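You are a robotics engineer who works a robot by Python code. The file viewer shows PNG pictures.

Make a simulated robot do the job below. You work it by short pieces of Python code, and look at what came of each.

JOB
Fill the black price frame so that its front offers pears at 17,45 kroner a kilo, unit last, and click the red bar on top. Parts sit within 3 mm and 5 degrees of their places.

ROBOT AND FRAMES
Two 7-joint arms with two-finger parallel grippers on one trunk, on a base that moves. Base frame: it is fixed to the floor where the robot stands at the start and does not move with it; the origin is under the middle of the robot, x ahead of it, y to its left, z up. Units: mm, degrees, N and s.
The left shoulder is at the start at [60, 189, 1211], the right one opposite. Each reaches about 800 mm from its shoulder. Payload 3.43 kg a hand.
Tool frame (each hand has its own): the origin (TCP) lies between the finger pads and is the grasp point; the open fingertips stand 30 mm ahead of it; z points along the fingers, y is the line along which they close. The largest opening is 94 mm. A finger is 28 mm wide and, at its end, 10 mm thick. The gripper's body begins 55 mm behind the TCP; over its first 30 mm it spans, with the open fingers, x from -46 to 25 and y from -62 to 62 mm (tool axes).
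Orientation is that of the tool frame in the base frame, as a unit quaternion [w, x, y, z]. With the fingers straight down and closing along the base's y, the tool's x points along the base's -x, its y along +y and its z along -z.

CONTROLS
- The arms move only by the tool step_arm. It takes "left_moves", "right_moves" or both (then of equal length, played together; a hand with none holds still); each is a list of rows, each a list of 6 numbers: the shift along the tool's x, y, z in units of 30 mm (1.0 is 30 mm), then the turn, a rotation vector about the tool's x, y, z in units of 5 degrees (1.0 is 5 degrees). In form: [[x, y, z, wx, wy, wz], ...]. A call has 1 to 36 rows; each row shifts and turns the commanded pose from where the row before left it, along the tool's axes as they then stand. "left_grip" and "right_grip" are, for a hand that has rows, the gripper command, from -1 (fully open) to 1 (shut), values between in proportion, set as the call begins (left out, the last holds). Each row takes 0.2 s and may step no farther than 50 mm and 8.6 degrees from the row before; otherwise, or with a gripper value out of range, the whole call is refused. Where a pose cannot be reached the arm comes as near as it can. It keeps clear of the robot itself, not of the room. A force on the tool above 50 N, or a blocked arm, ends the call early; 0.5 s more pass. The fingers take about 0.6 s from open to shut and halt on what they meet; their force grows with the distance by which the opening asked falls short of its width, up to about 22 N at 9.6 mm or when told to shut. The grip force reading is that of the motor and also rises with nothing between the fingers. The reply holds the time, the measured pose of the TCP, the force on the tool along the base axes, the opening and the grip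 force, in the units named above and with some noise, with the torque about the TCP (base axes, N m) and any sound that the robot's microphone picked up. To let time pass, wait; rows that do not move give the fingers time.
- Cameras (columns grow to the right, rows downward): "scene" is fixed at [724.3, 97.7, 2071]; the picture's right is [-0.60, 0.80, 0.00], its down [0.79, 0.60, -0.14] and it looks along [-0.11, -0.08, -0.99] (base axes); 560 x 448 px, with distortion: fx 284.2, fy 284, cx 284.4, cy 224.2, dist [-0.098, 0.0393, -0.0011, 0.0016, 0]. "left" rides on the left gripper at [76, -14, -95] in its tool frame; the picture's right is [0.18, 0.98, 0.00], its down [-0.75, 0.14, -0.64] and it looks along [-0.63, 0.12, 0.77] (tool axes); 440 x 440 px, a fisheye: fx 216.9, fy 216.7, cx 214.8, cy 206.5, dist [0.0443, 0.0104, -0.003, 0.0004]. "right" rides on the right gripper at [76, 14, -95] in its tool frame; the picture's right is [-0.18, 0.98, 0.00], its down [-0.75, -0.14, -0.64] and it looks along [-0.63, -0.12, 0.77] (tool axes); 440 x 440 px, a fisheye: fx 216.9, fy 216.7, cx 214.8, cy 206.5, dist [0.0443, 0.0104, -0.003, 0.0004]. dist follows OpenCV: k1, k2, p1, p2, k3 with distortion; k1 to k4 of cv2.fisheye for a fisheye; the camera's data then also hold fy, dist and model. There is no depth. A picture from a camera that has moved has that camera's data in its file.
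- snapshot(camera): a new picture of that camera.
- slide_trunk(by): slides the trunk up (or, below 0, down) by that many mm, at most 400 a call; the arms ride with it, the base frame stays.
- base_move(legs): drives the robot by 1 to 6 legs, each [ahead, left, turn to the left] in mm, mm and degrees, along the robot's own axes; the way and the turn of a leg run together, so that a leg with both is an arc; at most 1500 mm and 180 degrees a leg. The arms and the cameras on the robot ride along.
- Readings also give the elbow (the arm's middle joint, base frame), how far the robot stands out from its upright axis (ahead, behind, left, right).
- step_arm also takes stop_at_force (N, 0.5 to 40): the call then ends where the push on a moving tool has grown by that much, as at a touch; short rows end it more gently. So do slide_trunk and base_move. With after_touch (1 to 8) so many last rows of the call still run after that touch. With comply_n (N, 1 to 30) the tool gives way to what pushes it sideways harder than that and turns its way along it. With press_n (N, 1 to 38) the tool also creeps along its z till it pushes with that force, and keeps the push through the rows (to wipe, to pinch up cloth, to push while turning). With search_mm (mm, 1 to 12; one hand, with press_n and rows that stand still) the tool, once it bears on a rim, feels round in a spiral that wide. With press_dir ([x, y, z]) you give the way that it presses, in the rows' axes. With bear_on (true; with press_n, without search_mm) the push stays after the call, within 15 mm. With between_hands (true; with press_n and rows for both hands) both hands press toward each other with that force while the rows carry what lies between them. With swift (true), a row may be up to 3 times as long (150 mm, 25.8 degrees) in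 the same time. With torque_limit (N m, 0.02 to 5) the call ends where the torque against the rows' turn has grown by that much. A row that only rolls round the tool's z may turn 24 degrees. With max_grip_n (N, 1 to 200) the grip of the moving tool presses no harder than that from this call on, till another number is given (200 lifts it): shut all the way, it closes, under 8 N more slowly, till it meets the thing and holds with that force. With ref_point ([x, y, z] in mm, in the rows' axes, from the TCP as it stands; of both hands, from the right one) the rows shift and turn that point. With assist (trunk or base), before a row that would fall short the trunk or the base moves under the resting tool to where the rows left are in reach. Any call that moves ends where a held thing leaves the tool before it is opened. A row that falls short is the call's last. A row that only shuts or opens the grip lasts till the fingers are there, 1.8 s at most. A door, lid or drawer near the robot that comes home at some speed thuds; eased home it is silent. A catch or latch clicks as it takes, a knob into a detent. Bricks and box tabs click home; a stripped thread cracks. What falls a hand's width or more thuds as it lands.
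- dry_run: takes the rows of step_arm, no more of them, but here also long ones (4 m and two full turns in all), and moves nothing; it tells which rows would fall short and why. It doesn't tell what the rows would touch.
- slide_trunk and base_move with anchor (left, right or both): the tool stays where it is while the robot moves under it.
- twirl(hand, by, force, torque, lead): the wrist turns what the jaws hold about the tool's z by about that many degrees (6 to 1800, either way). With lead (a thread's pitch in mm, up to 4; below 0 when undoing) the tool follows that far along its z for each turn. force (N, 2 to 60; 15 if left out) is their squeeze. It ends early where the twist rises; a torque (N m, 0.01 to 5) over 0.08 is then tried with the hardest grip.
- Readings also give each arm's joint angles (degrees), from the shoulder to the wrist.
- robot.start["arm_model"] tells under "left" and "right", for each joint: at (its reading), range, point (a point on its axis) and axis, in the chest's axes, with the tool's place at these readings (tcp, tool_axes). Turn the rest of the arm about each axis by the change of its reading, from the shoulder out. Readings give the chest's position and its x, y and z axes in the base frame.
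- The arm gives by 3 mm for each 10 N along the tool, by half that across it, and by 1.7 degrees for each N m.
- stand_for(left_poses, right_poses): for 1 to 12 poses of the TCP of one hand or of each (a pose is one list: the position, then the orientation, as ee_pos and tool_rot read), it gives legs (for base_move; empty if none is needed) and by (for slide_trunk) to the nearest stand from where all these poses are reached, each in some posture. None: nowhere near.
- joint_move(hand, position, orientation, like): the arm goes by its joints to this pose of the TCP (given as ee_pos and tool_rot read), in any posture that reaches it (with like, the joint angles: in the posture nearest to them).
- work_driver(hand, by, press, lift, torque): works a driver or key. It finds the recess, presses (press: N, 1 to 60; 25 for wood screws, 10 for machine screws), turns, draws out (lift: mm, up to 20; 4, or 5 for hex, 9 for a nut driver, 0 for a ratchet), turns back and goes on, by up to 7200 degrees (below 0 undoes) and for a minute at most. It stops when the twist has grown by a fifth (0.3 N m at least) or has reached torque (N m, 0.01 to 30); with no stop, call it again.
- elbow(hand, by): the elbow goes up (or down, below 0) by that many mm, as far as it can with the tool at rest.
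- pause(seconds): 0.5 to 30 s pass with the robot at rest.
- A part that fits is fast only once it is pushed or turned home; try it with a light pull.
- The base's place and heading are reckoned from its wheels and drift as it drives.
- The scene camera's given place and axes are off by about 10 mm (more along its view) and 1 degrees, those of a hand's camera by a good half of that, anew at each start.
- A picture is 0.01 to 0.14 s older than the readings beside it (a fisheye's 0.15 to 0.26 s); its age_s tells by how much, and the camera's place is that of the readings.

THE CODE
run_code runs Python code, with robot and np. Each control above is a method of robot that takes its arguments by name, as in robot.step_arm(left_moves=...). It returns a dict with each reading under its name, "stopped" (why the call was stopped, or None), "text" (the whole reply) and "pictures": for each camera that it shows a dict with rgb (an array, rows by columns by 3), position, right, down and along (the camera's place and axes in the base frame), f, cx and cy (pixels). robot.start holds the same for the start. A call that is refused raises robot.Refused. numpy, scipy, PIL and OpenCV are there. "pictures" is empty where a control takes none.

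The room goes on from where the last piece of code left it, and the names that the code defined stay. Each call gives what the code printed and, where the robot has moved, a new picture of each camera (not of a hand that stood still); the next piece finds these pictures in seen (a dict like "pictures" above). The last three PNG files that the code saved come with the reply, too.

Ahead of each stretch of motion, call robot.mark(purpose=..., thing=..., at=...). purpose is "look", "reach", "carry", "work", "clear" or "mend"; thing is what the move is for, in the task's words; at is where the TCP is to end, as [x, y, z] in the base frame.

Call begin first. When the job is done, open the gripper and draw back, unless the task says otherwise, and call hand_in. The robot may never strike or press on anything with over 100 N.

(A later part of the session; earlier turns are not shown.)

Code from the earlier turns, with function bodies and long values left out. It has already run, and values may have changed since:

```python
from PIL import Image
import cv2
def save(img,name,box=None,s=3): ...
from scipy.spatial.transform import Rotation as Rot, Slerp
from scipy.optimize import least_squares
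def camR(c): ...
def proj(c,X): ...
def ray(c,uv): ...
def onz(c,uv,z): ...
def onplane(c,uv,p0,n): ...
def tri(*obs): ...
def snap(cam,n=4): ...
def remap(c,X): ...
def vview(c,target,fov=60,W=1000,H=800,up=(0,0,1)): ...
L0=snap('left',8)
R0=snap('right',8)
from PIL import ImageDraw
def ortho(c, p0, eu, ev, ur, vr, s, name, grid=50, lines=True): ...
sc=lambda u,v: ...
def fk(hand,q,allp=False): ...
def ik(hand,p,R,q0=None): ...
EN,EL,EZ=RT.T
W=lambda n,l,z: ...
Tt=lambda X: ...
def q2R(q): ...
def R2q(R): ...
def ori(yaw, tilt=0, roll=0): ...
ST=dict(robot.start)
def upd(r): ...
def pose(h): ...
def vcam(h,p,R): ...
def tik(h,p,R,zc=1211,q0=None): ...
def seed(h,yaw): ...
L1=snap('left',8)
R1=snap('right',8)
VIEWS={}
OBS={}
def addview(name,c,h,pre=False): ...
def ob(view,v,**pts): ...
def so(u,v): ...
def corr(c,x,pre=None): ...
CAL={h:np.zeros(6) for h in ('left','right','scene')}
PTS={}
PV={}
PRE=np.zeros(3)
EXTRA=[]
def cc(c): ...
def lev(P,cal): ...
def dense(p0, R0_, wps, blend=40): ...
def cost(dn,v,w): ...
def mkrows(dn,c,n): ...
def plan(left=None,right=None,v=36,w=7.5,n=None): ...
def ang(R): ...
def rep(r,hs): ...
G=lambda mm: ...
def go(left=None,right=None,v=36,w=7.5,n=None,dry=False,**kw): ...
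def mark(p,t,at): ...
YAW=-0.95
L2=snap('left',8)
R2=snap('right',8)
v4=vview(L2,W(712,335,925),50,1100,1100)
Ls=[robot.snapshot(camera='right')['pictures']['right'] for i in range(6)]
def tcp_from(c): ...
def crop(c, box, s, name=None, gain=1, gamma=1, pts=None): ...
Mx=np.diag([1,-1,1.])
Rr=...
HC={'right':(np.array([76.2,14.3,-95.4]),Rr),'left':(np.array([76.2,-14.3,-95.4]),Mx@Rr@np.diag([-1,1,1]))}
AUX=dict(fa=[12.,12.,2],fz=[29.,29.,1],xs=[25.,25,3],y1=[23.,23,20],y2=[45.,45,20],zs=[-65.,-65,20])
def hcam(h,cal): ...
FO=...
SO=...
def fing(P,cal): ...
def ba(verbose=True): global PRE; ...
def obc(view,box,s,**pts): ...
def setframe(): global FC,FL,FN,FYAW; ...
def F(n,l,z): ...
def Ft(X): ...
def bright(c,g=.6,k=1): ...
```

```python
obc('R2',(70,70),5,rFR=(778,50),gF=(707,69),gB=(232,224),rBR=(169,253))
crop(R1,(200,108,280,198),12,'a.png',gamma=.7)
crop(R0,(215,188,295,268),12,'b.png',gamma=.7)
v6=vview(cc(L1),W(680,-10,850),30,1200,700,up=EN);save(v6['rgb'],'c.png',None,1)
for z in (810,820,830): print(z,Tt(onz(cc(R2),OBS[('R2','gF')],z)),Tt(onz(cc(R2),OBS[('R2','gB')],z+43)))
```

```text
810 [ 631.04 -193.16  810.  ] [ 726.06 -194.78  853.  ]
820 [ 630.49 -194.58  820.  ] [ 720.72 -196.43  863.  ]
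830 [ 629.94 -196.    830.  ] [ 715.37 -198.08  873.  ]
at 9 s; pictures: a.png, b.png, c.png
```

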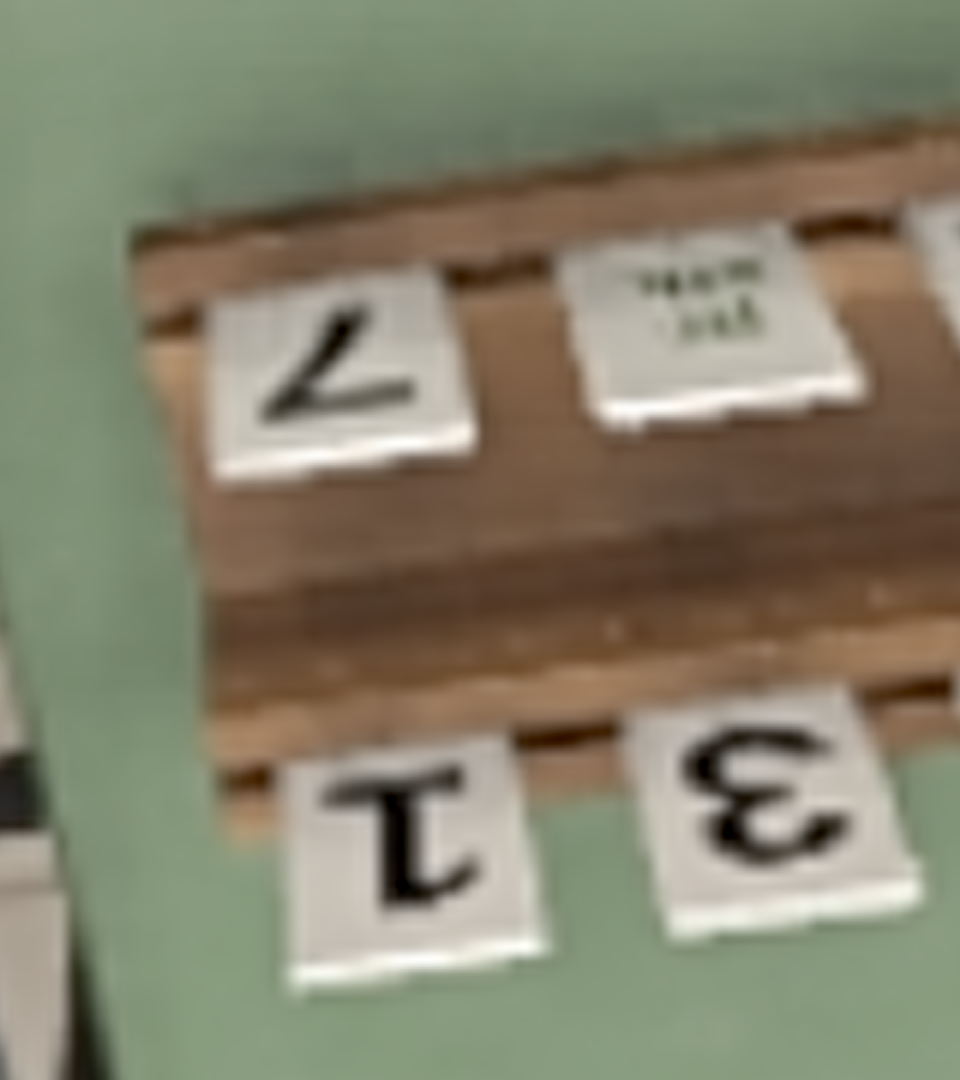

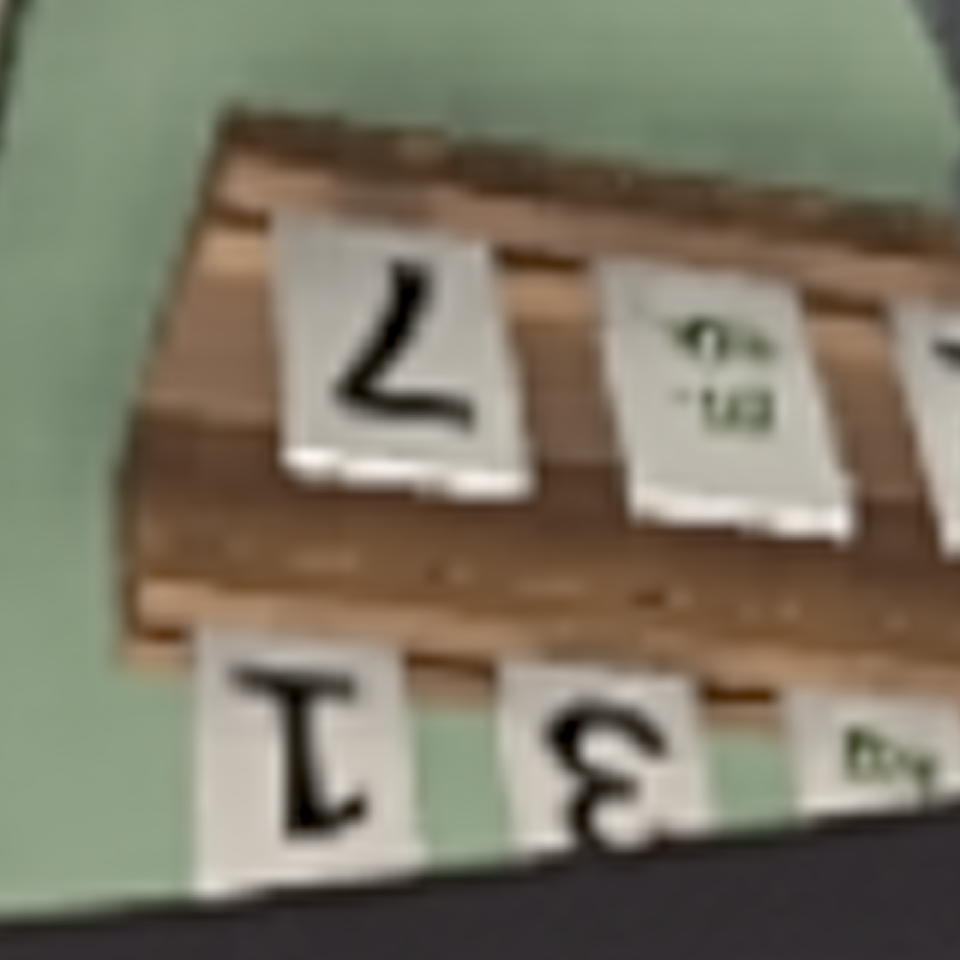

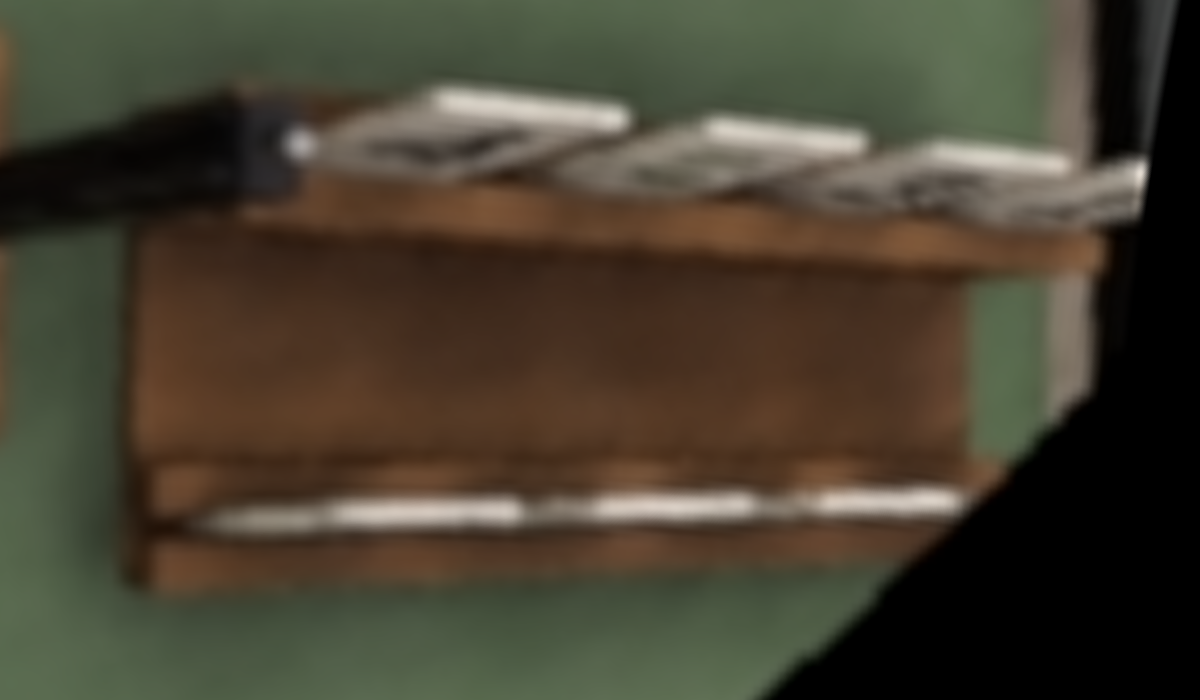

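```python
obc('R1',(200,108),12,gF=(140,333),gB=(217,783),t7R=(213,468),t7L=(474,440),tsR=(598,415),tsL=(862,385),t1R=(288,975),t1L=(548,945),t3R=(668,922),t3L=(920,890))
obc('R0',(215,188),12,gF=(205,216),gB=(128,633),t7R=(284,462),t7L=(530,487),tsR=(632,505),tsL=(852,525))
v6['src']=cc(L1)
ob('L1',v6,t4L=(432,98),t4R=(630,119),tkL=(703,128),tkR=(868,143),t3L=(926,153),t3R=(1069,165),t5L=(328,515),t5R=(522,509),t2L=(596,507),t2R=(756,504))
ba(['g','t','d','stud']);setframe()
```

```text
lev rms 0.23 max 0.49; fing rms 1.14 max 4.63; {'fa': 13.46, 'fz': 29.06, 'xs': 23.35, 'y1': 21.38, 'y2': 39.0, 'zs': -62.4}
L [ 8.72  1.44  3.36  0.93 -0.26 -0.61] [0.16 0.65 0.76 0.1  0.08 0.07]
R [ 1.79 -1.41 10.36 -0.63 -0.46 -0.18] [0.24 0.66 0.75 0.1  0.08 0.07]
d1 [710.58 407.7  917.72] [0.75 0.8  0.98]
d2 [709.4  349.92 917.85] [0.72 0.73 0.98]
d3 [708.62 292.3  917.84] [0.76 0.77 0.99]
d4 [707.48 238.98 917.74] [0.72 0.8  0.99]
gB [ 720.29 -196.01  861.86] [1.68 0.62 2.86]
gF [ 630.39 -194.63  820.67] [0.69 0.59 1.95]
studL [ 711.34  468.59 1025.29] [0.67 0.73 0.98]
studR [ 706.89  177.74 1025.34] [0.62 0.74 1.02]
t1L [ 728.07 -131.14  927.49] [0.89 0.57 1.07]
t1R [ 726.45 -180.06  927.56] [0.83 0.54 1.08]
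t2L [640.52  17.96 886.05] [0.79 0.73 1.03]
t2R [639.28 -32.58 886.1 ] [0.66 0.68 1.01]
t3L [728.08 -56.77 927.33] [0.82 0.88 1.07]
t3R [ 727.76 -106.3   927.57] [0.85 0.63 1.04]
t4L [731.07  91.68 927.54] [0.81 1.   1.08]
t4R [730.01  39.61 927.46] [0.81 0.99 1.07]
t5L [641.25  92.4  886.05] [0.77 0.76 1.03]
t5R [640.65  40.73 885.98] [0.79 0.71 1.03]
t7L [ 637.55 -130.15  885.96] [0.59 0.56 1.04]
t7R [ 636.57 -179.72  886.03] [0.56 0.51 1.04]
tkL [729.47  17.25 927.43] [0.84 0.99 1.07]
tkR [729.11 -33.5  927.41] [0.9  1.13 1.08]
tsL [639.08 -56.57 885.87] [0.65 0.68 1.03]
tsR [ 637.92 -106.64  885.85] [0.6  0.58 1.03]
frame [708.71 323.24   0.  ] -0.8364591571635508
at 9 s; pictures: none, as the robot has not moved
```

```python
gn=lambda l,back=False: 630.5+(l+194.6)*np.tan(np.radians(.93))+(90 if back else 0)
r=go(right=[(W(gn(-155)+.5,-155,895),ori(90+YAW))],v=24)
print(r['pictures'].keys())
R3=snap('right',4);addview('R3',R3,'right');print(Tt(tcp_from(R3)[0]),ang(tcp_from(R3)[1]))
crop(R3,(0,40,290,300),4,'a.png',gamma=.7,pts=proj(cc(R3),[PTS[k] for k in ('t7L','t7R','gF','gB','t1R','t1L','tsR','t3R')]));
```

```text
right pos [ 631.91 -154.38  897.9 ] ang [88.97  0.09 -0.06] F [-0.68  0.39  0.1 ] M [-0.02 -0.02  0.02] w 30.2 0.1 q [33.1, 59.9, 21.5, 93.5, 1.5, 5.0, -124.0]
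stopped: None | chest [337.2, 123.6, 1299.2] ['clock: 10.3', "right joints allow a turn about the tool's z of: [300.0, -50.0]"]
dict_keys([])
[ 630.86 -154.9   899.77] [88.97  0.05 -0.  ]
at 10 s; pictures: scene, right, a.png
```

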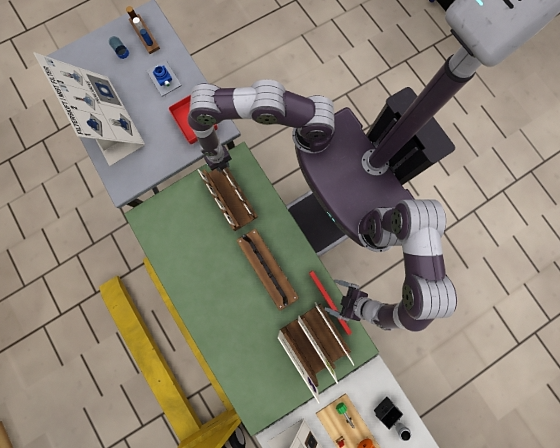

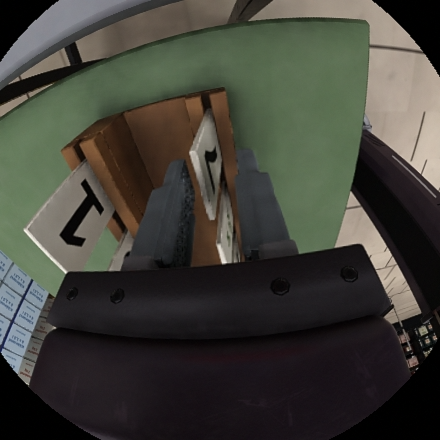

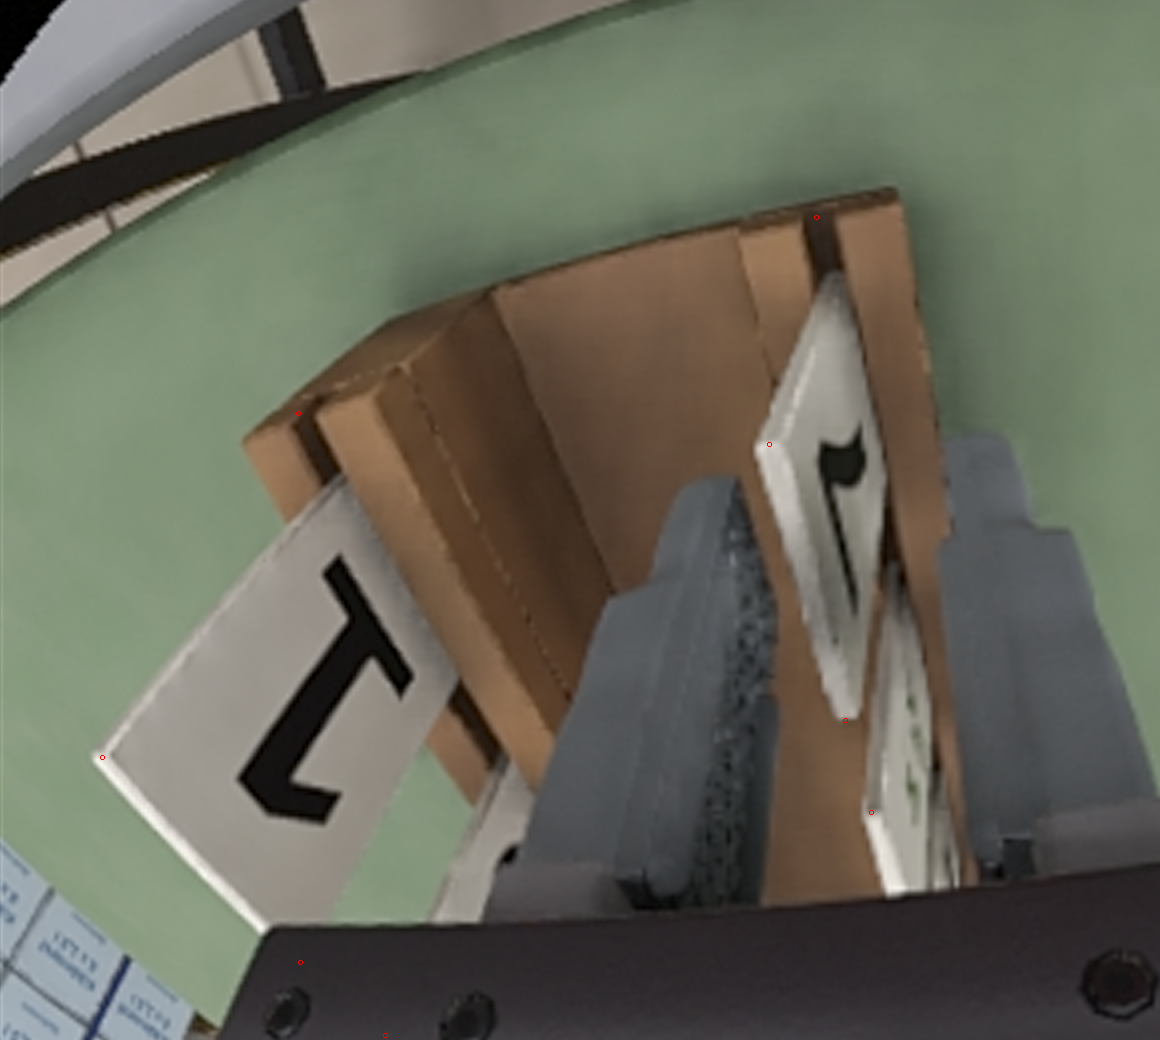

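```python
import time
c=dict(seen['right']);c['h']='right';print(Tt(tcp_from(c)[0]),ang(tcp_from(c)[1]))
for i in range(3):
    s=robot.snapshot(camera='right');c=s['pictures']['right'];c['h']='right';print(Tt(tcp_from(c)[0]),ang(tcp_from(c)[1]),s['taken'],s['text'])
def fkw(h,r=None):
    r=r or ST;C=np.array(r['chest axes']).T;p,R=fk(h,r[h+'_joint angles']);return np.array(r['chest position'])+C@p,C@R
print(Tt(fkw('right')[0]),Tt(fkw('left')[0]),Tt(pose('left')[0]),Tt(tcp_from(L2)[0]))
print(fkw('right',robot.start)[0],fkw('left',robot.start)[0],tcp_from(R0)[0],tcp_from(L0)[0])
d=robot.dry_run(right_moves=[[0,0,0,0,0,0]]);print(d.keys())
```

```text
[ 630.86 -154.9   899.77] [88.97  0.05 -0.  ]
[ 630.86 -154.9   899.77] [88.97  0.05 -0.  ]  taken
[ 630.86 -154.9   899.77] [88.97  0.05 -0.  ]  taken
[ 630.86 -154.9   899.77] [88.97  0.05 -0.  ]  taken
[ 630.54 -155.25  897.55] [ 541.49  546.68 1049.89] [ 543.3   546.05 1051.5 ] [ 543.24  546.1  1050.23]
[ 230.81 -388.33 1163.68] [ 468.49  122.35 1148.47] [ 230.94 -388.22 1163.36] [ 469.3   121.44 1145.9 ]
dict_keys(['stopped', 'text', 'every row is in reach', 'pictures'])
at 10 s; pictures: scene
```

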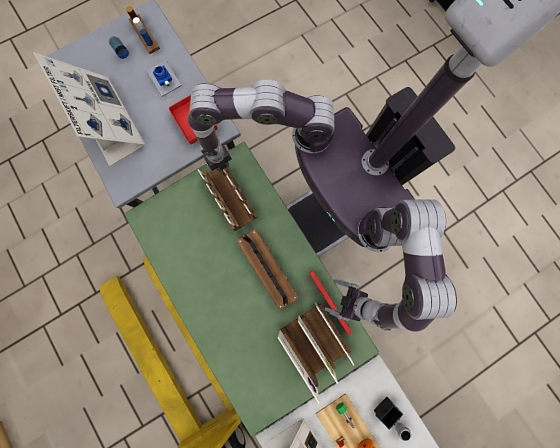

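```python
def still(h,n=1,**kw):
    r=upd(robot.step_arm(**{h+'_moves':[[0]*6]*n},**kw));rep(r,[h]);return r
obc('R3',(0,40),4,t7R=(770,444),t7L=(846,718),tsR=(873,812),t1R=(100,757),gF=(819,218),gB=(302,414))
r=still('right',1,right_grip=1)
R4=snap('right',4);addview('R4',R4,'right');print(Tt(tcp_from(R4)[0]),Tt(fkw('right')[0]))
crop(R4,(130,70,290,280),5,'a.png',gamma=.7);
```

```text
right pos [ 632.   -154.03  898.  ] ang [88.97  0.16  0.03] F [0.5  0.08 0.3 ] M [ 0.02 -0.   -0.01] w 3.3 21.4 q [33.0, 59.9, 21.5, 93.5, 1.2, 5.1, -123.7]
stopped: None | chest [337.2, 123.6, 1299.2] ['clock: 10.8', "right joints allow a turn about the tool's z of: [300.0, -50.0]"]
[ 630.96 -154.5   899.87] [ 630.54 -154.61  897.55]
at 11 s; pictures: scene, right, a.png
```

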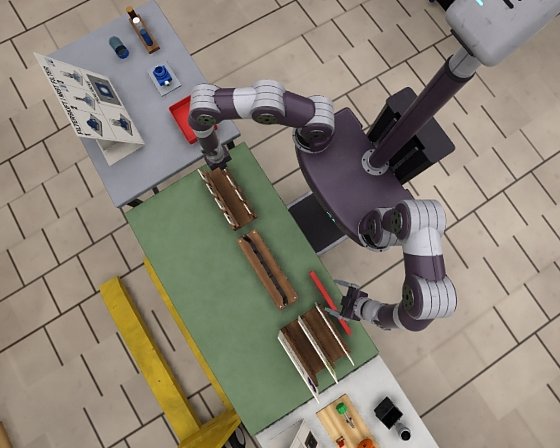

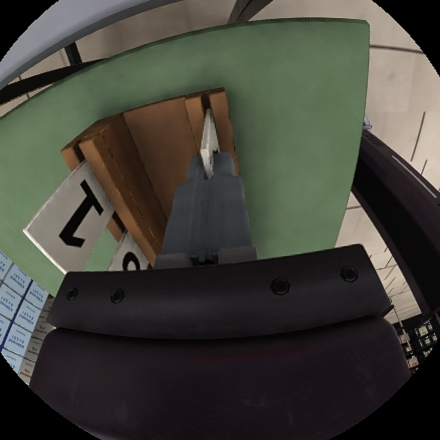

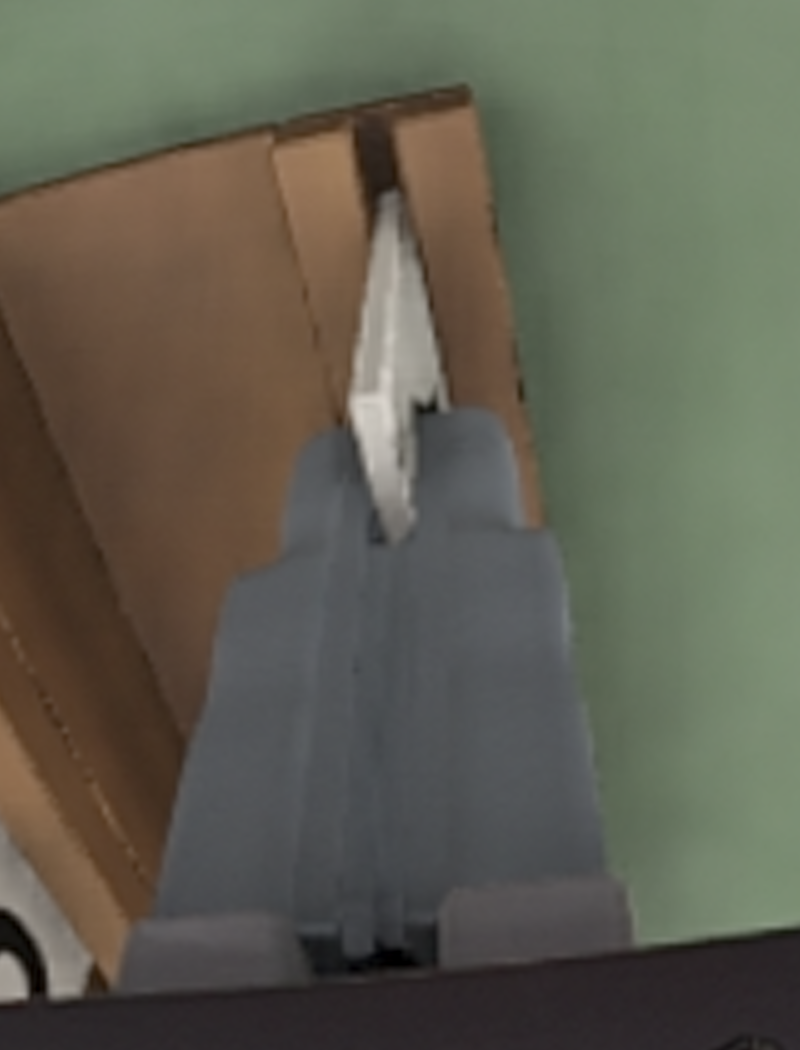

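```python
SL=[111.2,57.75,-4.3,-57.75,-111.2]
def cpose(h):
    c=robot.snapshot(camera=h)['pictures'][h];c['h']=h;return tcp_from(c)
rpose=pose
pose=cpose
mark('carry','tile 7',F(0,SL[1],930))
p=Tt(pose('right')[0])
wr=[(W(p[0],p[1],1030),None,60),(W(640,230,1030),None,90),(F(.3,SL[1],1025),ori(90+FYAW))]
go(right=wr,dry=True)
r=go(right=wr);print(Tt(rpose('right')[0]),Ft(pose('right')[0]))
R5=snap('right',8);addview('R5',R5,'right');L3=snap('left',8);L3['h']='left'
print(L3['position']-L2['position'])
crop(R5,(140,10,280,200),6,'a.png',gamma=.55)
def lv(target,fov,name='b.png',g=.7,n=8):
    c=snap('left',n);c2=cc(L2);c2['rgb']=c['rgb'];v=vview(bright(c2,g),target,fov,1000,1000);v['src']=c2;save(v['rgb'],name,None,1);return v
v7=lv(F(0,SL[1],950),32)
```

```text
21 every row is in reach
right pos [ 708.05  383.65 1022.18] ang [89.55 -0.12 -0.14] F [-0.59 -0.43  0.  ] M [ 0.04 -0.02  0.01] w 3.3 22.3 q [-42.6, 60.9, 6.7, 70.5, -0.2, 41.7, -47.3]
stopped: None | chest [338.0, 124.0, 1300.4] ['clock: 15.5', "right joints allow a turn about the tool's z of: [220.0, -120.0]"]
[ 709.36  382.48 1022.  ] [  -1.54   60.39 1022.18]
[-1.2  0.4  0.1]
at 15 s; pictures: scene, right, a.png, b.png
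```

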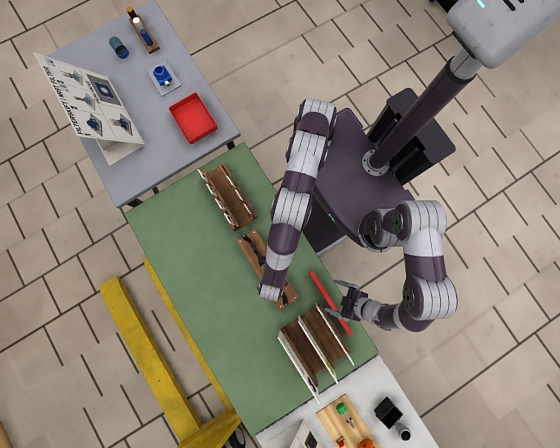

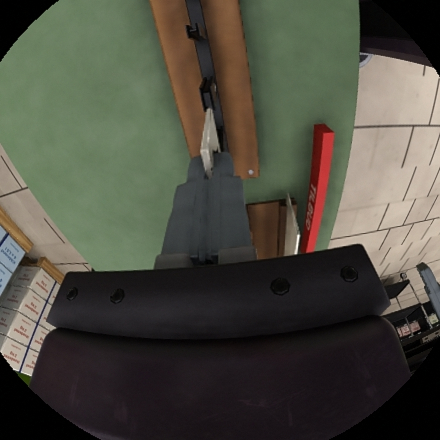

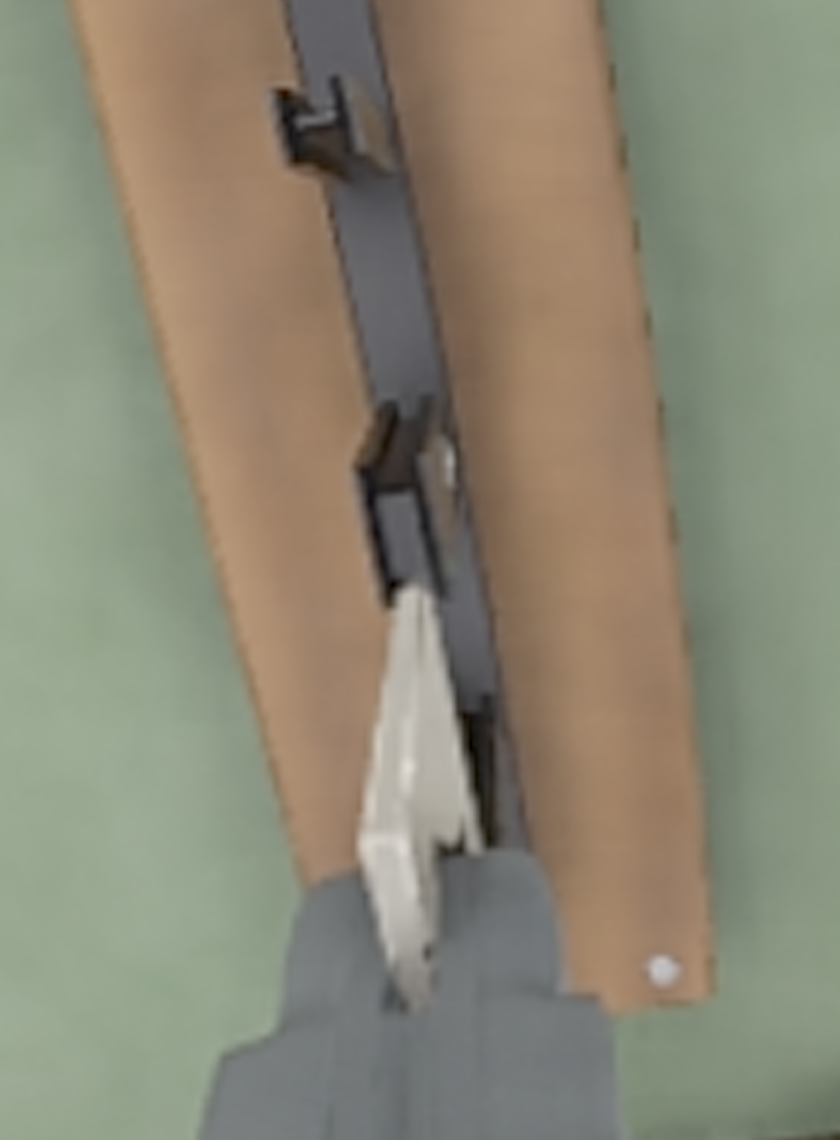

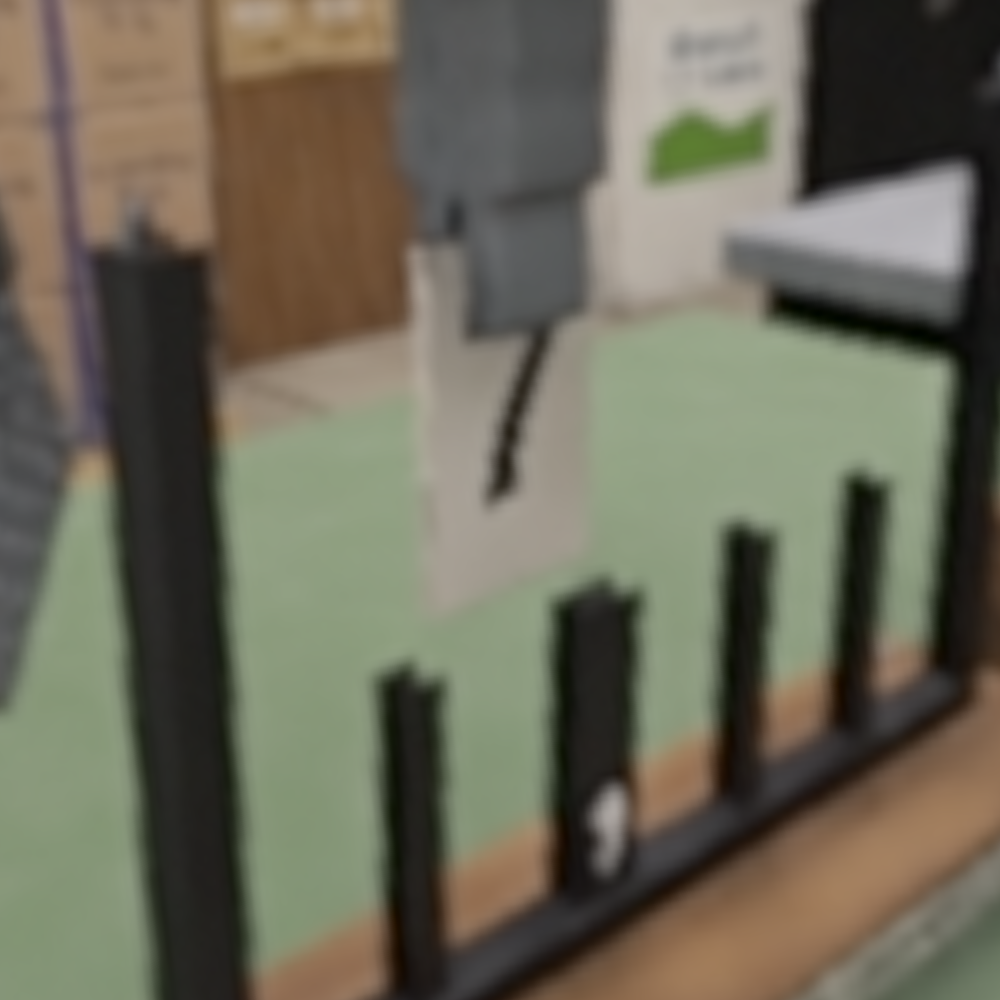

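```python
import inspect
PVS=np.array([.9,.9,.9,.13,.13,.13])
def ba(verbose=True):
    global PRE
    names=sorted({k for v,k in OBS if sum(1 for a,b in OBS if b==k)>=2});vs=sorted({v for v,k in OBS});ax=list(AUX);A=np.array([AUX[a] for a in ax],float)
    X0=[PTS[k] if k in PTS else tri(*[(cc(VIEWS[v]),u) for (v,kk),u in OBS.items() if kk==k])[0] for k in names]
    idx={v:([names.index(k) for (vv,k) in OBS if vv==v and k in names],np.array([u for (vv,k),u in OBS.items() if vv==v and k in names])) for v in vs}
    x0=np.r_[CAL['left'],CAL['right'],CAL['scene'],PRE,np.concatenate([PV.get(v,np.zeros(6)) for v in vs]),np.ravel(X0),A[:,0]];nv=21+6*len(vs);na=nv+3*len(names)
    def f(x,full=False):
        cal=dict(left=x[:6],right=x[6:12],scene=x[12:18]);X=x[nv:na].reshape(-1,3);out={}
        for i,v in enumerate(vs):
            c=VIEWS[v];c=corr(corr(c,cal[c['h']],x[18:21] if c['pre'] else None),x[21+6*i:27+6*i]);cal[v]=c
            out[v]=(proj(c,X[idx[v][0]])-idx[v][1]) if len(idx[v][0]) else np.zeros((0,2))
        s=np.array([5,5,8,.6,.6,.6]);Pd=dict(zip(names,X));Pd.update(zip(ax,x[na:]))
        if full: return out,{e.__name__:np.ravel(e(Pd,cal)) for e in EXTRA}
        return np.r_[np.concatenate([o.ravel() for o in out.values()])/.3,x[:6]/s,x[6:12]/s,x[12:18]/(2*s),x[18:21]/[6,6,.6],(x[21:nv].reshape(-1,6)/PVS).ravel(),(x[na:]-A[:,1])/A[:,2],np.concatenate([np.ravel(e(Pd,cal)) for e in EXTRA]+[[]])]
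    r=least_squares(f,x0,loss='soft_l1',f_scale=2,x_scale='jac',max_nfev=12,ftol=1e-4);x=r.x
    CAL.update(left=x[:6],right=x[6:12],scene=x[12:18]);PRE=x[18:21]
    for i,v in enumerate(vs):PV[v]=x[21+6*i:27+6*i]
    for i,a in enumerate(ax):AUX[a][0]=x[na+i]
    PTS.update(zip(names,x[nv:na].reshape(-1,3)))
    sd=np.sqrt(np.diag(np.linalg.inv(r.jac.T@r.jac)));out,ex=f(x,True)
    for v,o in out.items():
        for j,e in zip(idx[v][0],o):
            if np.abs(e).max()>.8: print('res',v,names[j],e)
    for k,e in ex.items(): print(k,'rms %.2f max %.2f'%(np.sqrt((e**2).mean()),np.abs(e).max()),end='; ')
    print({a:round(float(AUX[a][0]),2) for a in ax})
    print('L',CAL['left'],sd[:6]);print('R',CAL['right'],sd[6:12]);setframe()
    if verbose:
        for i,k in enumerate(names):
            if verbose is True or any(k.startswith(a) for a in verbose): print(k,Tt(PTS[k]),Ft(PTS[k]),sd[nv+3*i:nv+3*i+3])
def fmodel(P,cal):
    c=(P['sFL']+P['sFR']+P['sBL']+P['sBR'])/4;l=P['sFL']+P['sBL']-P['sFR']-P['sBR'];l[2]=0;l=l/np.linalg.norm(l);n=np.array([l[1],-l[0],0])
    N={k:(P[k]-c)@n for k in ('studL','studR','d1','d2','d3','d4','sFL','sFR')};L={k:(P[k]-c)@l for k in ('studL','studR','d1','d2','d3','d4','sFL','sBL','sFR','sBR')}
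    return np.array([N[k] for k in ('studL','studR','d1','d2','d3','d4')]+[N['sFL']-N['sFR'],L['sFL']-L['sBL'],L['sFR']-L['sBR'],L['studL']+L['studR'],L['d1']+L['d4'],L['d2']-(L['d1']+L['d3'])/2])/.15
EXTRA.append(fmodel)
obc('R5',(140,10),6,d3=(317,121),d2=(403,537),sFL=(662,970))
ba(['d','s','g','t1','t4']);print(PV['R5'],PV['L2'])
def shift(a,b,box):
    g=lambda x:cv2.cvtColor(np.asarray(x,np.float32)[box[1]:box[3],box[0]:box[2]],cv2.COLOR_RGB2GRAY)
    return cv2.findTransformECC(g(a),g(b),np.eye(2,3,dtype=np.float32),cv2.MOTION_TRANSLATION)[1][:,2]
print('left shift',shift(L2['rgb'],v7['src']['rgb'],(150,40,330,140)))
c=cc(R5);raw=lambda uv,box,s:np.array(uv)/s+box
X,e=tri((c,raw((411,587),(140,10),6)),(v7,(585,549)));print('BR',Ft(X),e)
def toolpose(c):
    c=cc(c);k=hcam(c['h'],CAL);R=camR(c)@camR(k).T;return c['position']-R@k['position'],R
p,R=toolpose(R5);print(Ft(p),ang(R))
k=hcam('right',CAL)
print('top corner in tool',onplane(k,raw((385,835),(140,10),6),[0,0,13],EZ),'bottom',onplane(k,raw((411,587),(140,10),6),[0,0,93],EZ))
for uv in ((431,618),(585,549),(420,247)): print(Ft(onplane(v7,uv,F(Ft(X)[0],0,0),FN)))
ortho(bright(c,.55),F(0,0,PTS['d2'][2]),-FL,FN,(-50,45),(-20,20),12,'a.png',5,False);
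```

```text
res L0 t5L [ 0.92 -0.84]
res L0 tsL [ 0.21 -0.88]
res L1 d4 [-0.87 -0.09]
res L1 t3L [-0.9   0.03]
res R1 t5R [-0.19 -0.85]
lev rms 0.32 max 0.65; fing rms 1.14 max 4.48; fmodel rms 0.23 max 0.67; {'fa': 13.47, 'fz': 28.82, 'xs': 23.69, 'y1': 21.29, 'y2': 38.85, 'zs': -62.69}
L [ 8.79  1.3   3.18  0.79 -0.29 -0.63] [0.17 0.66 0.78 0.11 0.09 0.08]
R [ 1.63 -1.47 10.13 -0.73 -0.4  -0.2 ] [0.26 0.67 0.77 0.12 0.1  0.08]
frame [708.79 323.69   0.  ] -0.8849514988974206
d1 [710.14 408.41 918.72] [  0.04  84.73 918.72] [0.69 0.75 1.1 ]
d2 [709.22 350.52 918.94] [  0.01  26.83 918.94] [0.64 0.65 1.1 ]
d3 [708.3  292.43 918.88] [ -0.01 -31.26 918.88] [0.61 0.67 1.1 ]
d4 [707.47 238.99 918.71] [ -0.01 -84.7  918.71] [0.62 0.69 1.1 ]
gB [ 720.61 -195.43  861.86] [  19.84 -518.87  861.86] [1.28 0.68 1.81]
gF [ 630.54 -194.18  821.4 ] [ -70.24 -519.01  821.4 ] [0.72 0.67 1.83]
sBL [747.11 488.58 824.93] [ 35.77 165.46 824.93] [0.82 0.8  1.19]
sBR [742.02 157.69 825.03] [  35.79 -165.47  825.03] [0.66 0.71 1.19]
sFL [675.57 489.7  824.97] [-35.78 165.48 824.97] [0.78 0.76 1.17]
sFR [670.44 158.79 824.91] [ -35.79 -165.47  824.91] [0.65 0.67 1.18]
studL [ 711.04  469.14 1026.09] [   0.01  145.47 1026.09] [0.73 0.79 1.09]
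studR [ 706.54  178.23 1026.18] [   0.   -145.47 1026.18] [0.62 0.71 1.11]
t1L [ 728.05 -131.26  928.24] [  26.29 -454.6   928.24] [0.91 0.65 1.15]
t1R [ 726.32 -180.29  928.48] [  25.31 -503.65  928.48] [0.88 0.63 1.13]
t4L [730.99  92.05 928.39] [  25.78 -231.26  928.39] [0.8  0.94 1.15]
t4R [729.95  39.91 928.28] [  25.54 -283.42  928.28] [0.79 0.94 1.15]
[-0.74 -2.   -0.27  0.05  0.   -0.03] [ 0.5   0.41 -0.15 -0.04  0.12 -0.01]
left shift [-0.92  0.83]
BR [ -1.15  31.47 931.34] [array([ 0.47, -0.5 ]), array([-2.33, -0.57])]
[  -1.23   58.07 1021.03] [89.57 -0.17 -0.14]
top corner in tool [24.95  0.05 13.  ] bottom [25.18 -0.37 93.  ]
[ -1.15  79.03 929.71]
[ -1.15  30.66 930.96]
[  -1.15   80.4  1009.  ]
at 15 s; pictures: a.png
```

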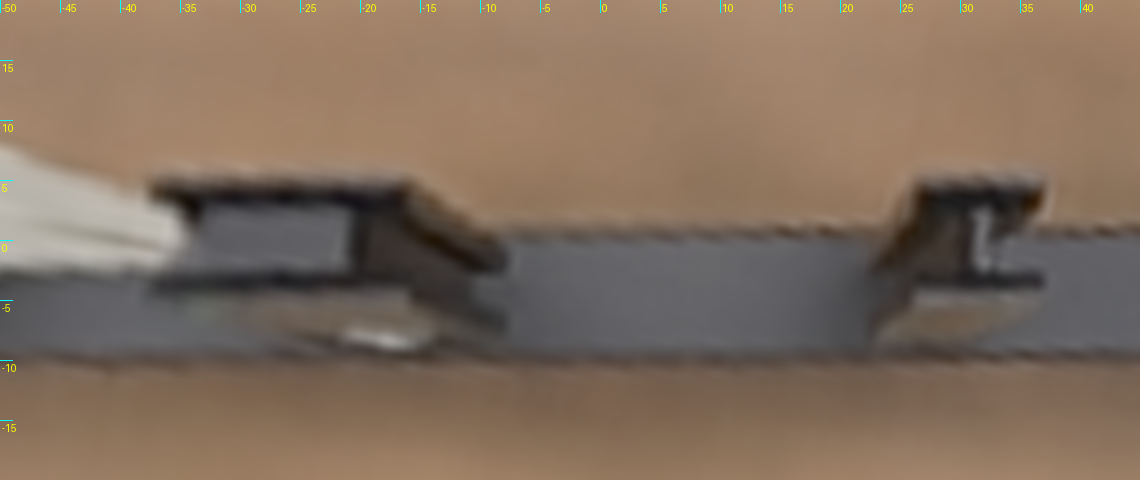

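```python
def gray(x): return cv2.cvtColor(np.asarray(x,np.float32),cv2.COLOR_RGB2GRAY)
def lmask():
    c=cc(L2);m=np.zeros((440,440),np.uint8)
    for poly in ([F(-55,185,800),F(-55,0,800),F(-55,-185,800),F(-8,-185,826),F(-8,0,828),F(-8,150,828),F(55,150,826),F(55,185,826)],[F(0,145,830),F(0,145,930),F(0,145,1015),F(12,160,1015),F(12,160,930),F(12,160,830)]):
        cv2.fillPoly(m,[np.round(proj(c,np.array(poly))).astype(np.int32)],255)
    return m
LM=lmask()
def lreg(n=8):
    c=snap('left',n);Wm=cv2.findTransformECC(gray(L2['rgb']),gray(c['rgb']),np.eye(2,3,dtype=np.float32),cv2.MOTION_EUCLIDEAN,(3,100,1e-6),LM,3)[1]
    c2=cc(L2);c2['rgb']=cv2.warpAffine(c['rgb'],Wm,(440,440),flags=cv2.INTER_CUBIC+cv2.WARP_INVERSE_MAP);print('lreg',Wm@[210,150,1]-[210,150]);return c2
def lv(target,fov,name='b.png',g=.7,n=8,pts=None):
    c2=lreg(n);v=vview(bright(c2,g),target,fov,1000,1000);v['src']=c2
    im=Image.fromarray(v['rgb'].astype(np.uint8))
    if pts is not None:
        d=ImageDraw.Draw(im)
        for x,y in proj(v,np.array(pts)): d.ellipse([x-2,y-2,x+2,y+2],outline=(255,0,0))
    im.save(name);return v
p,R=toolpose(R5)
v7=lv(F(0,SL[1],950),24,pts=[p+R@[x,y,z] for x in (25,-24.5) for y in (-2,2) for z in (13,93)]+[F(n,l,919) for n in (-5,5) for l in (16.5,37.5,79.4,90)])
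X,e=tri((cc(R5),raw((411,587),(140,10),6)),(v7,(585,549)))
crop(R5,(190,75,230,125),20,'a.png',gamma=.55,pts=proj(cc(R5),[p+R@[x,y,z] for x in (25,-24.5) for y in (-2,2) for z in (13,93)]+[F(n,l,919) for n in (-5,5) for l in (16.5,37.5,79.4,90)]));
```

```text
lreg [-0.72  0.38]
at 15 s; pictures: b.png, a.png
```

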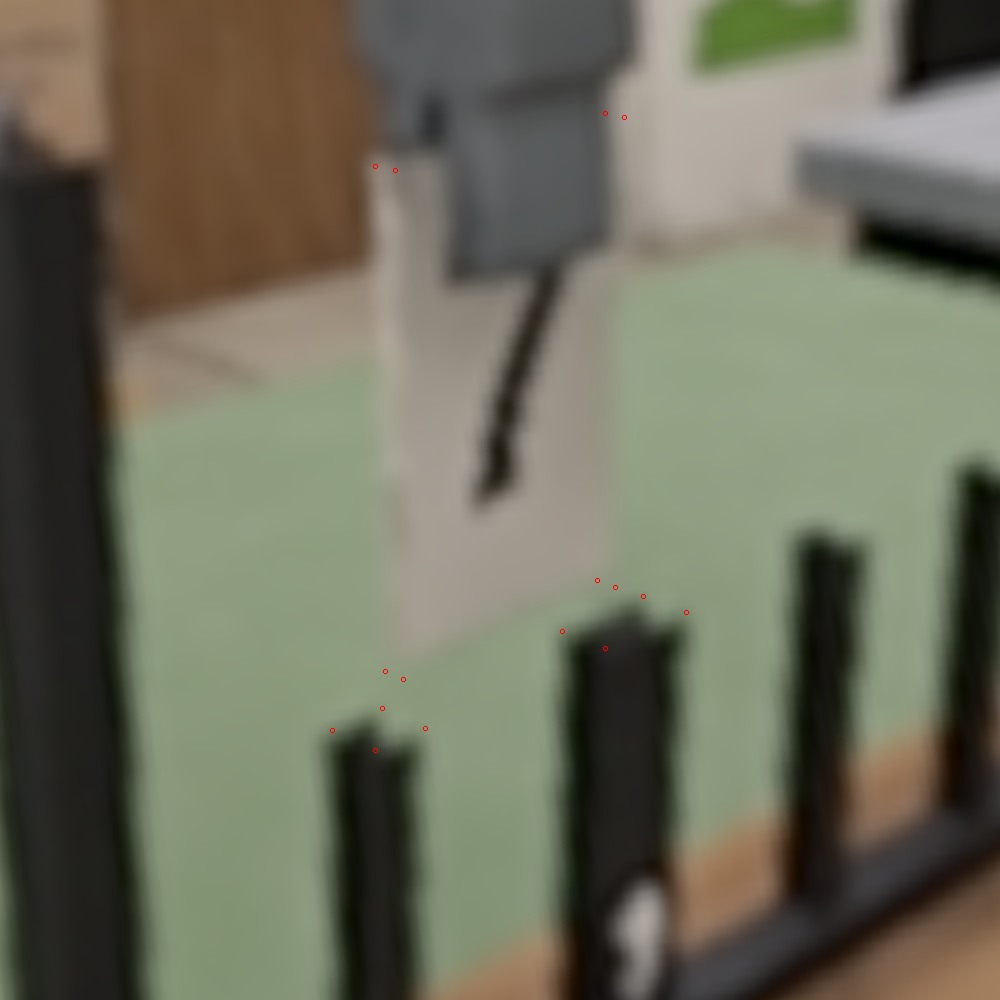

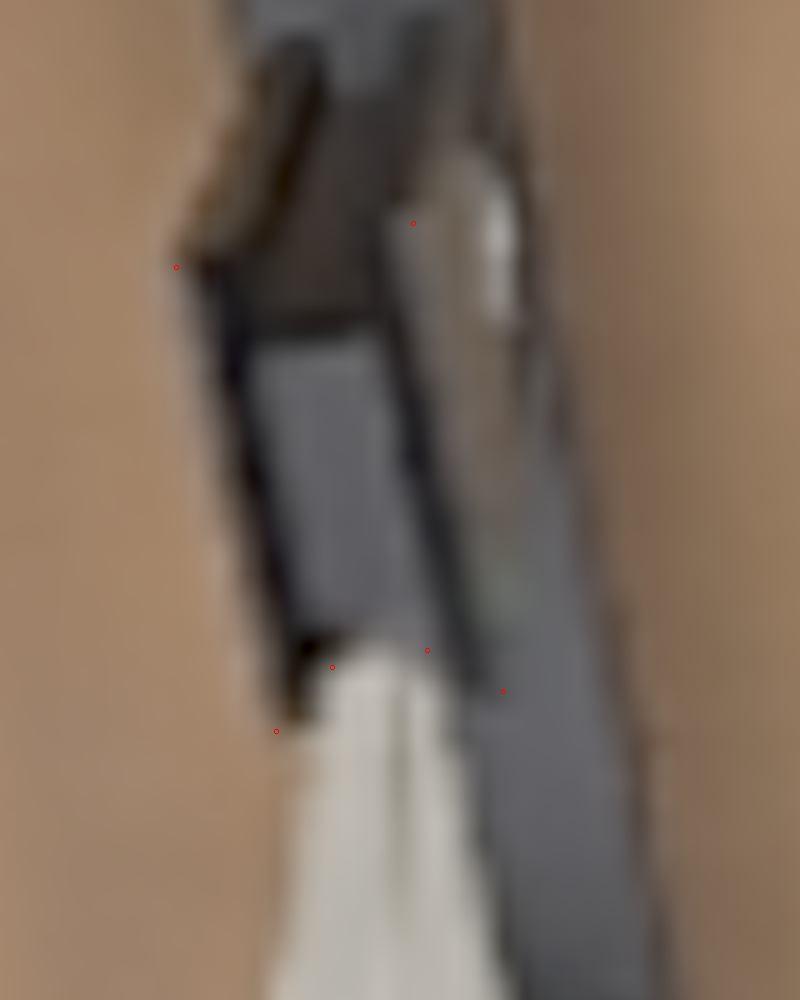

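```python
def rel(h,steps,rot=None,**kw):
    # steps: shifts in frame axes (n,l,z) in mm
    R=pose(h)[1];rows=[]
    for i,s in enumerate(steps):
        w=np.zeros(3) if rot is None or i>=len(rot) else R.T@(rot[i][0]*FN+rot[i][1]*FL+rot[i][2]*EZ)/5
        rows.append([float(a) for a in np.r_[R.T@(s[0]*FN+s[1]*FL+s[2]*EZ)/30,w]])
    r=upd(robot.step_arm(**{h+'_moves':rows},**kw));rep(r,[h]);print('frame',Ft(pose(h)[0]),Ft(rpose(h)[0]));return r
dz=lambda d,n:[(0,0,-d)]*n
r=rel('right',[(.7,.4,-3),(.5,.3,-3)]+dz(1.5,8)+dz(3,1)+dz(5,13)+dz(3,1)+dz(1.3,7),stop_at_force=3)
R6=snap('right',4);addview('R6',R6,'right');crop(R6,(140,10,280,200),6,'a.png',gamma=.55)
v7=lv(F(0,SL[1],890),30)
```

```text
right pos [ 710.02  383.38 1011.15] ang [89.5  -0.05 -0.11] F [0.03 0.22 0.4 ] M [-0.01  0.03  0.  ] w 3.3 21.5 q [-42.5, 62.4, 7.0, 69.5, -0.1, 41.0, -47.4]
stopped: stopped in row 8 (right hand): the force on the tool changed by as much as was asked; the commanded pose now lies on the row's line, as far along as the tool got | chest [338.1, 124.0, 1300.4] ['clock: 17.5', "right joints allow a turn about the tool's z of: [220.0, -120.0]", "stopped in row 8 (right hand): the force on the tool changed by as much as was asked; the commanded pose now lies on the row's line, as far along as the tool got"]
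frame [   0.31   59.7  1011.15] [  -0.26   58.61 1011.1 ]
lreg [-0.65  0.36]
at 18 s; pictures: scene, right, a.png, b.png
```

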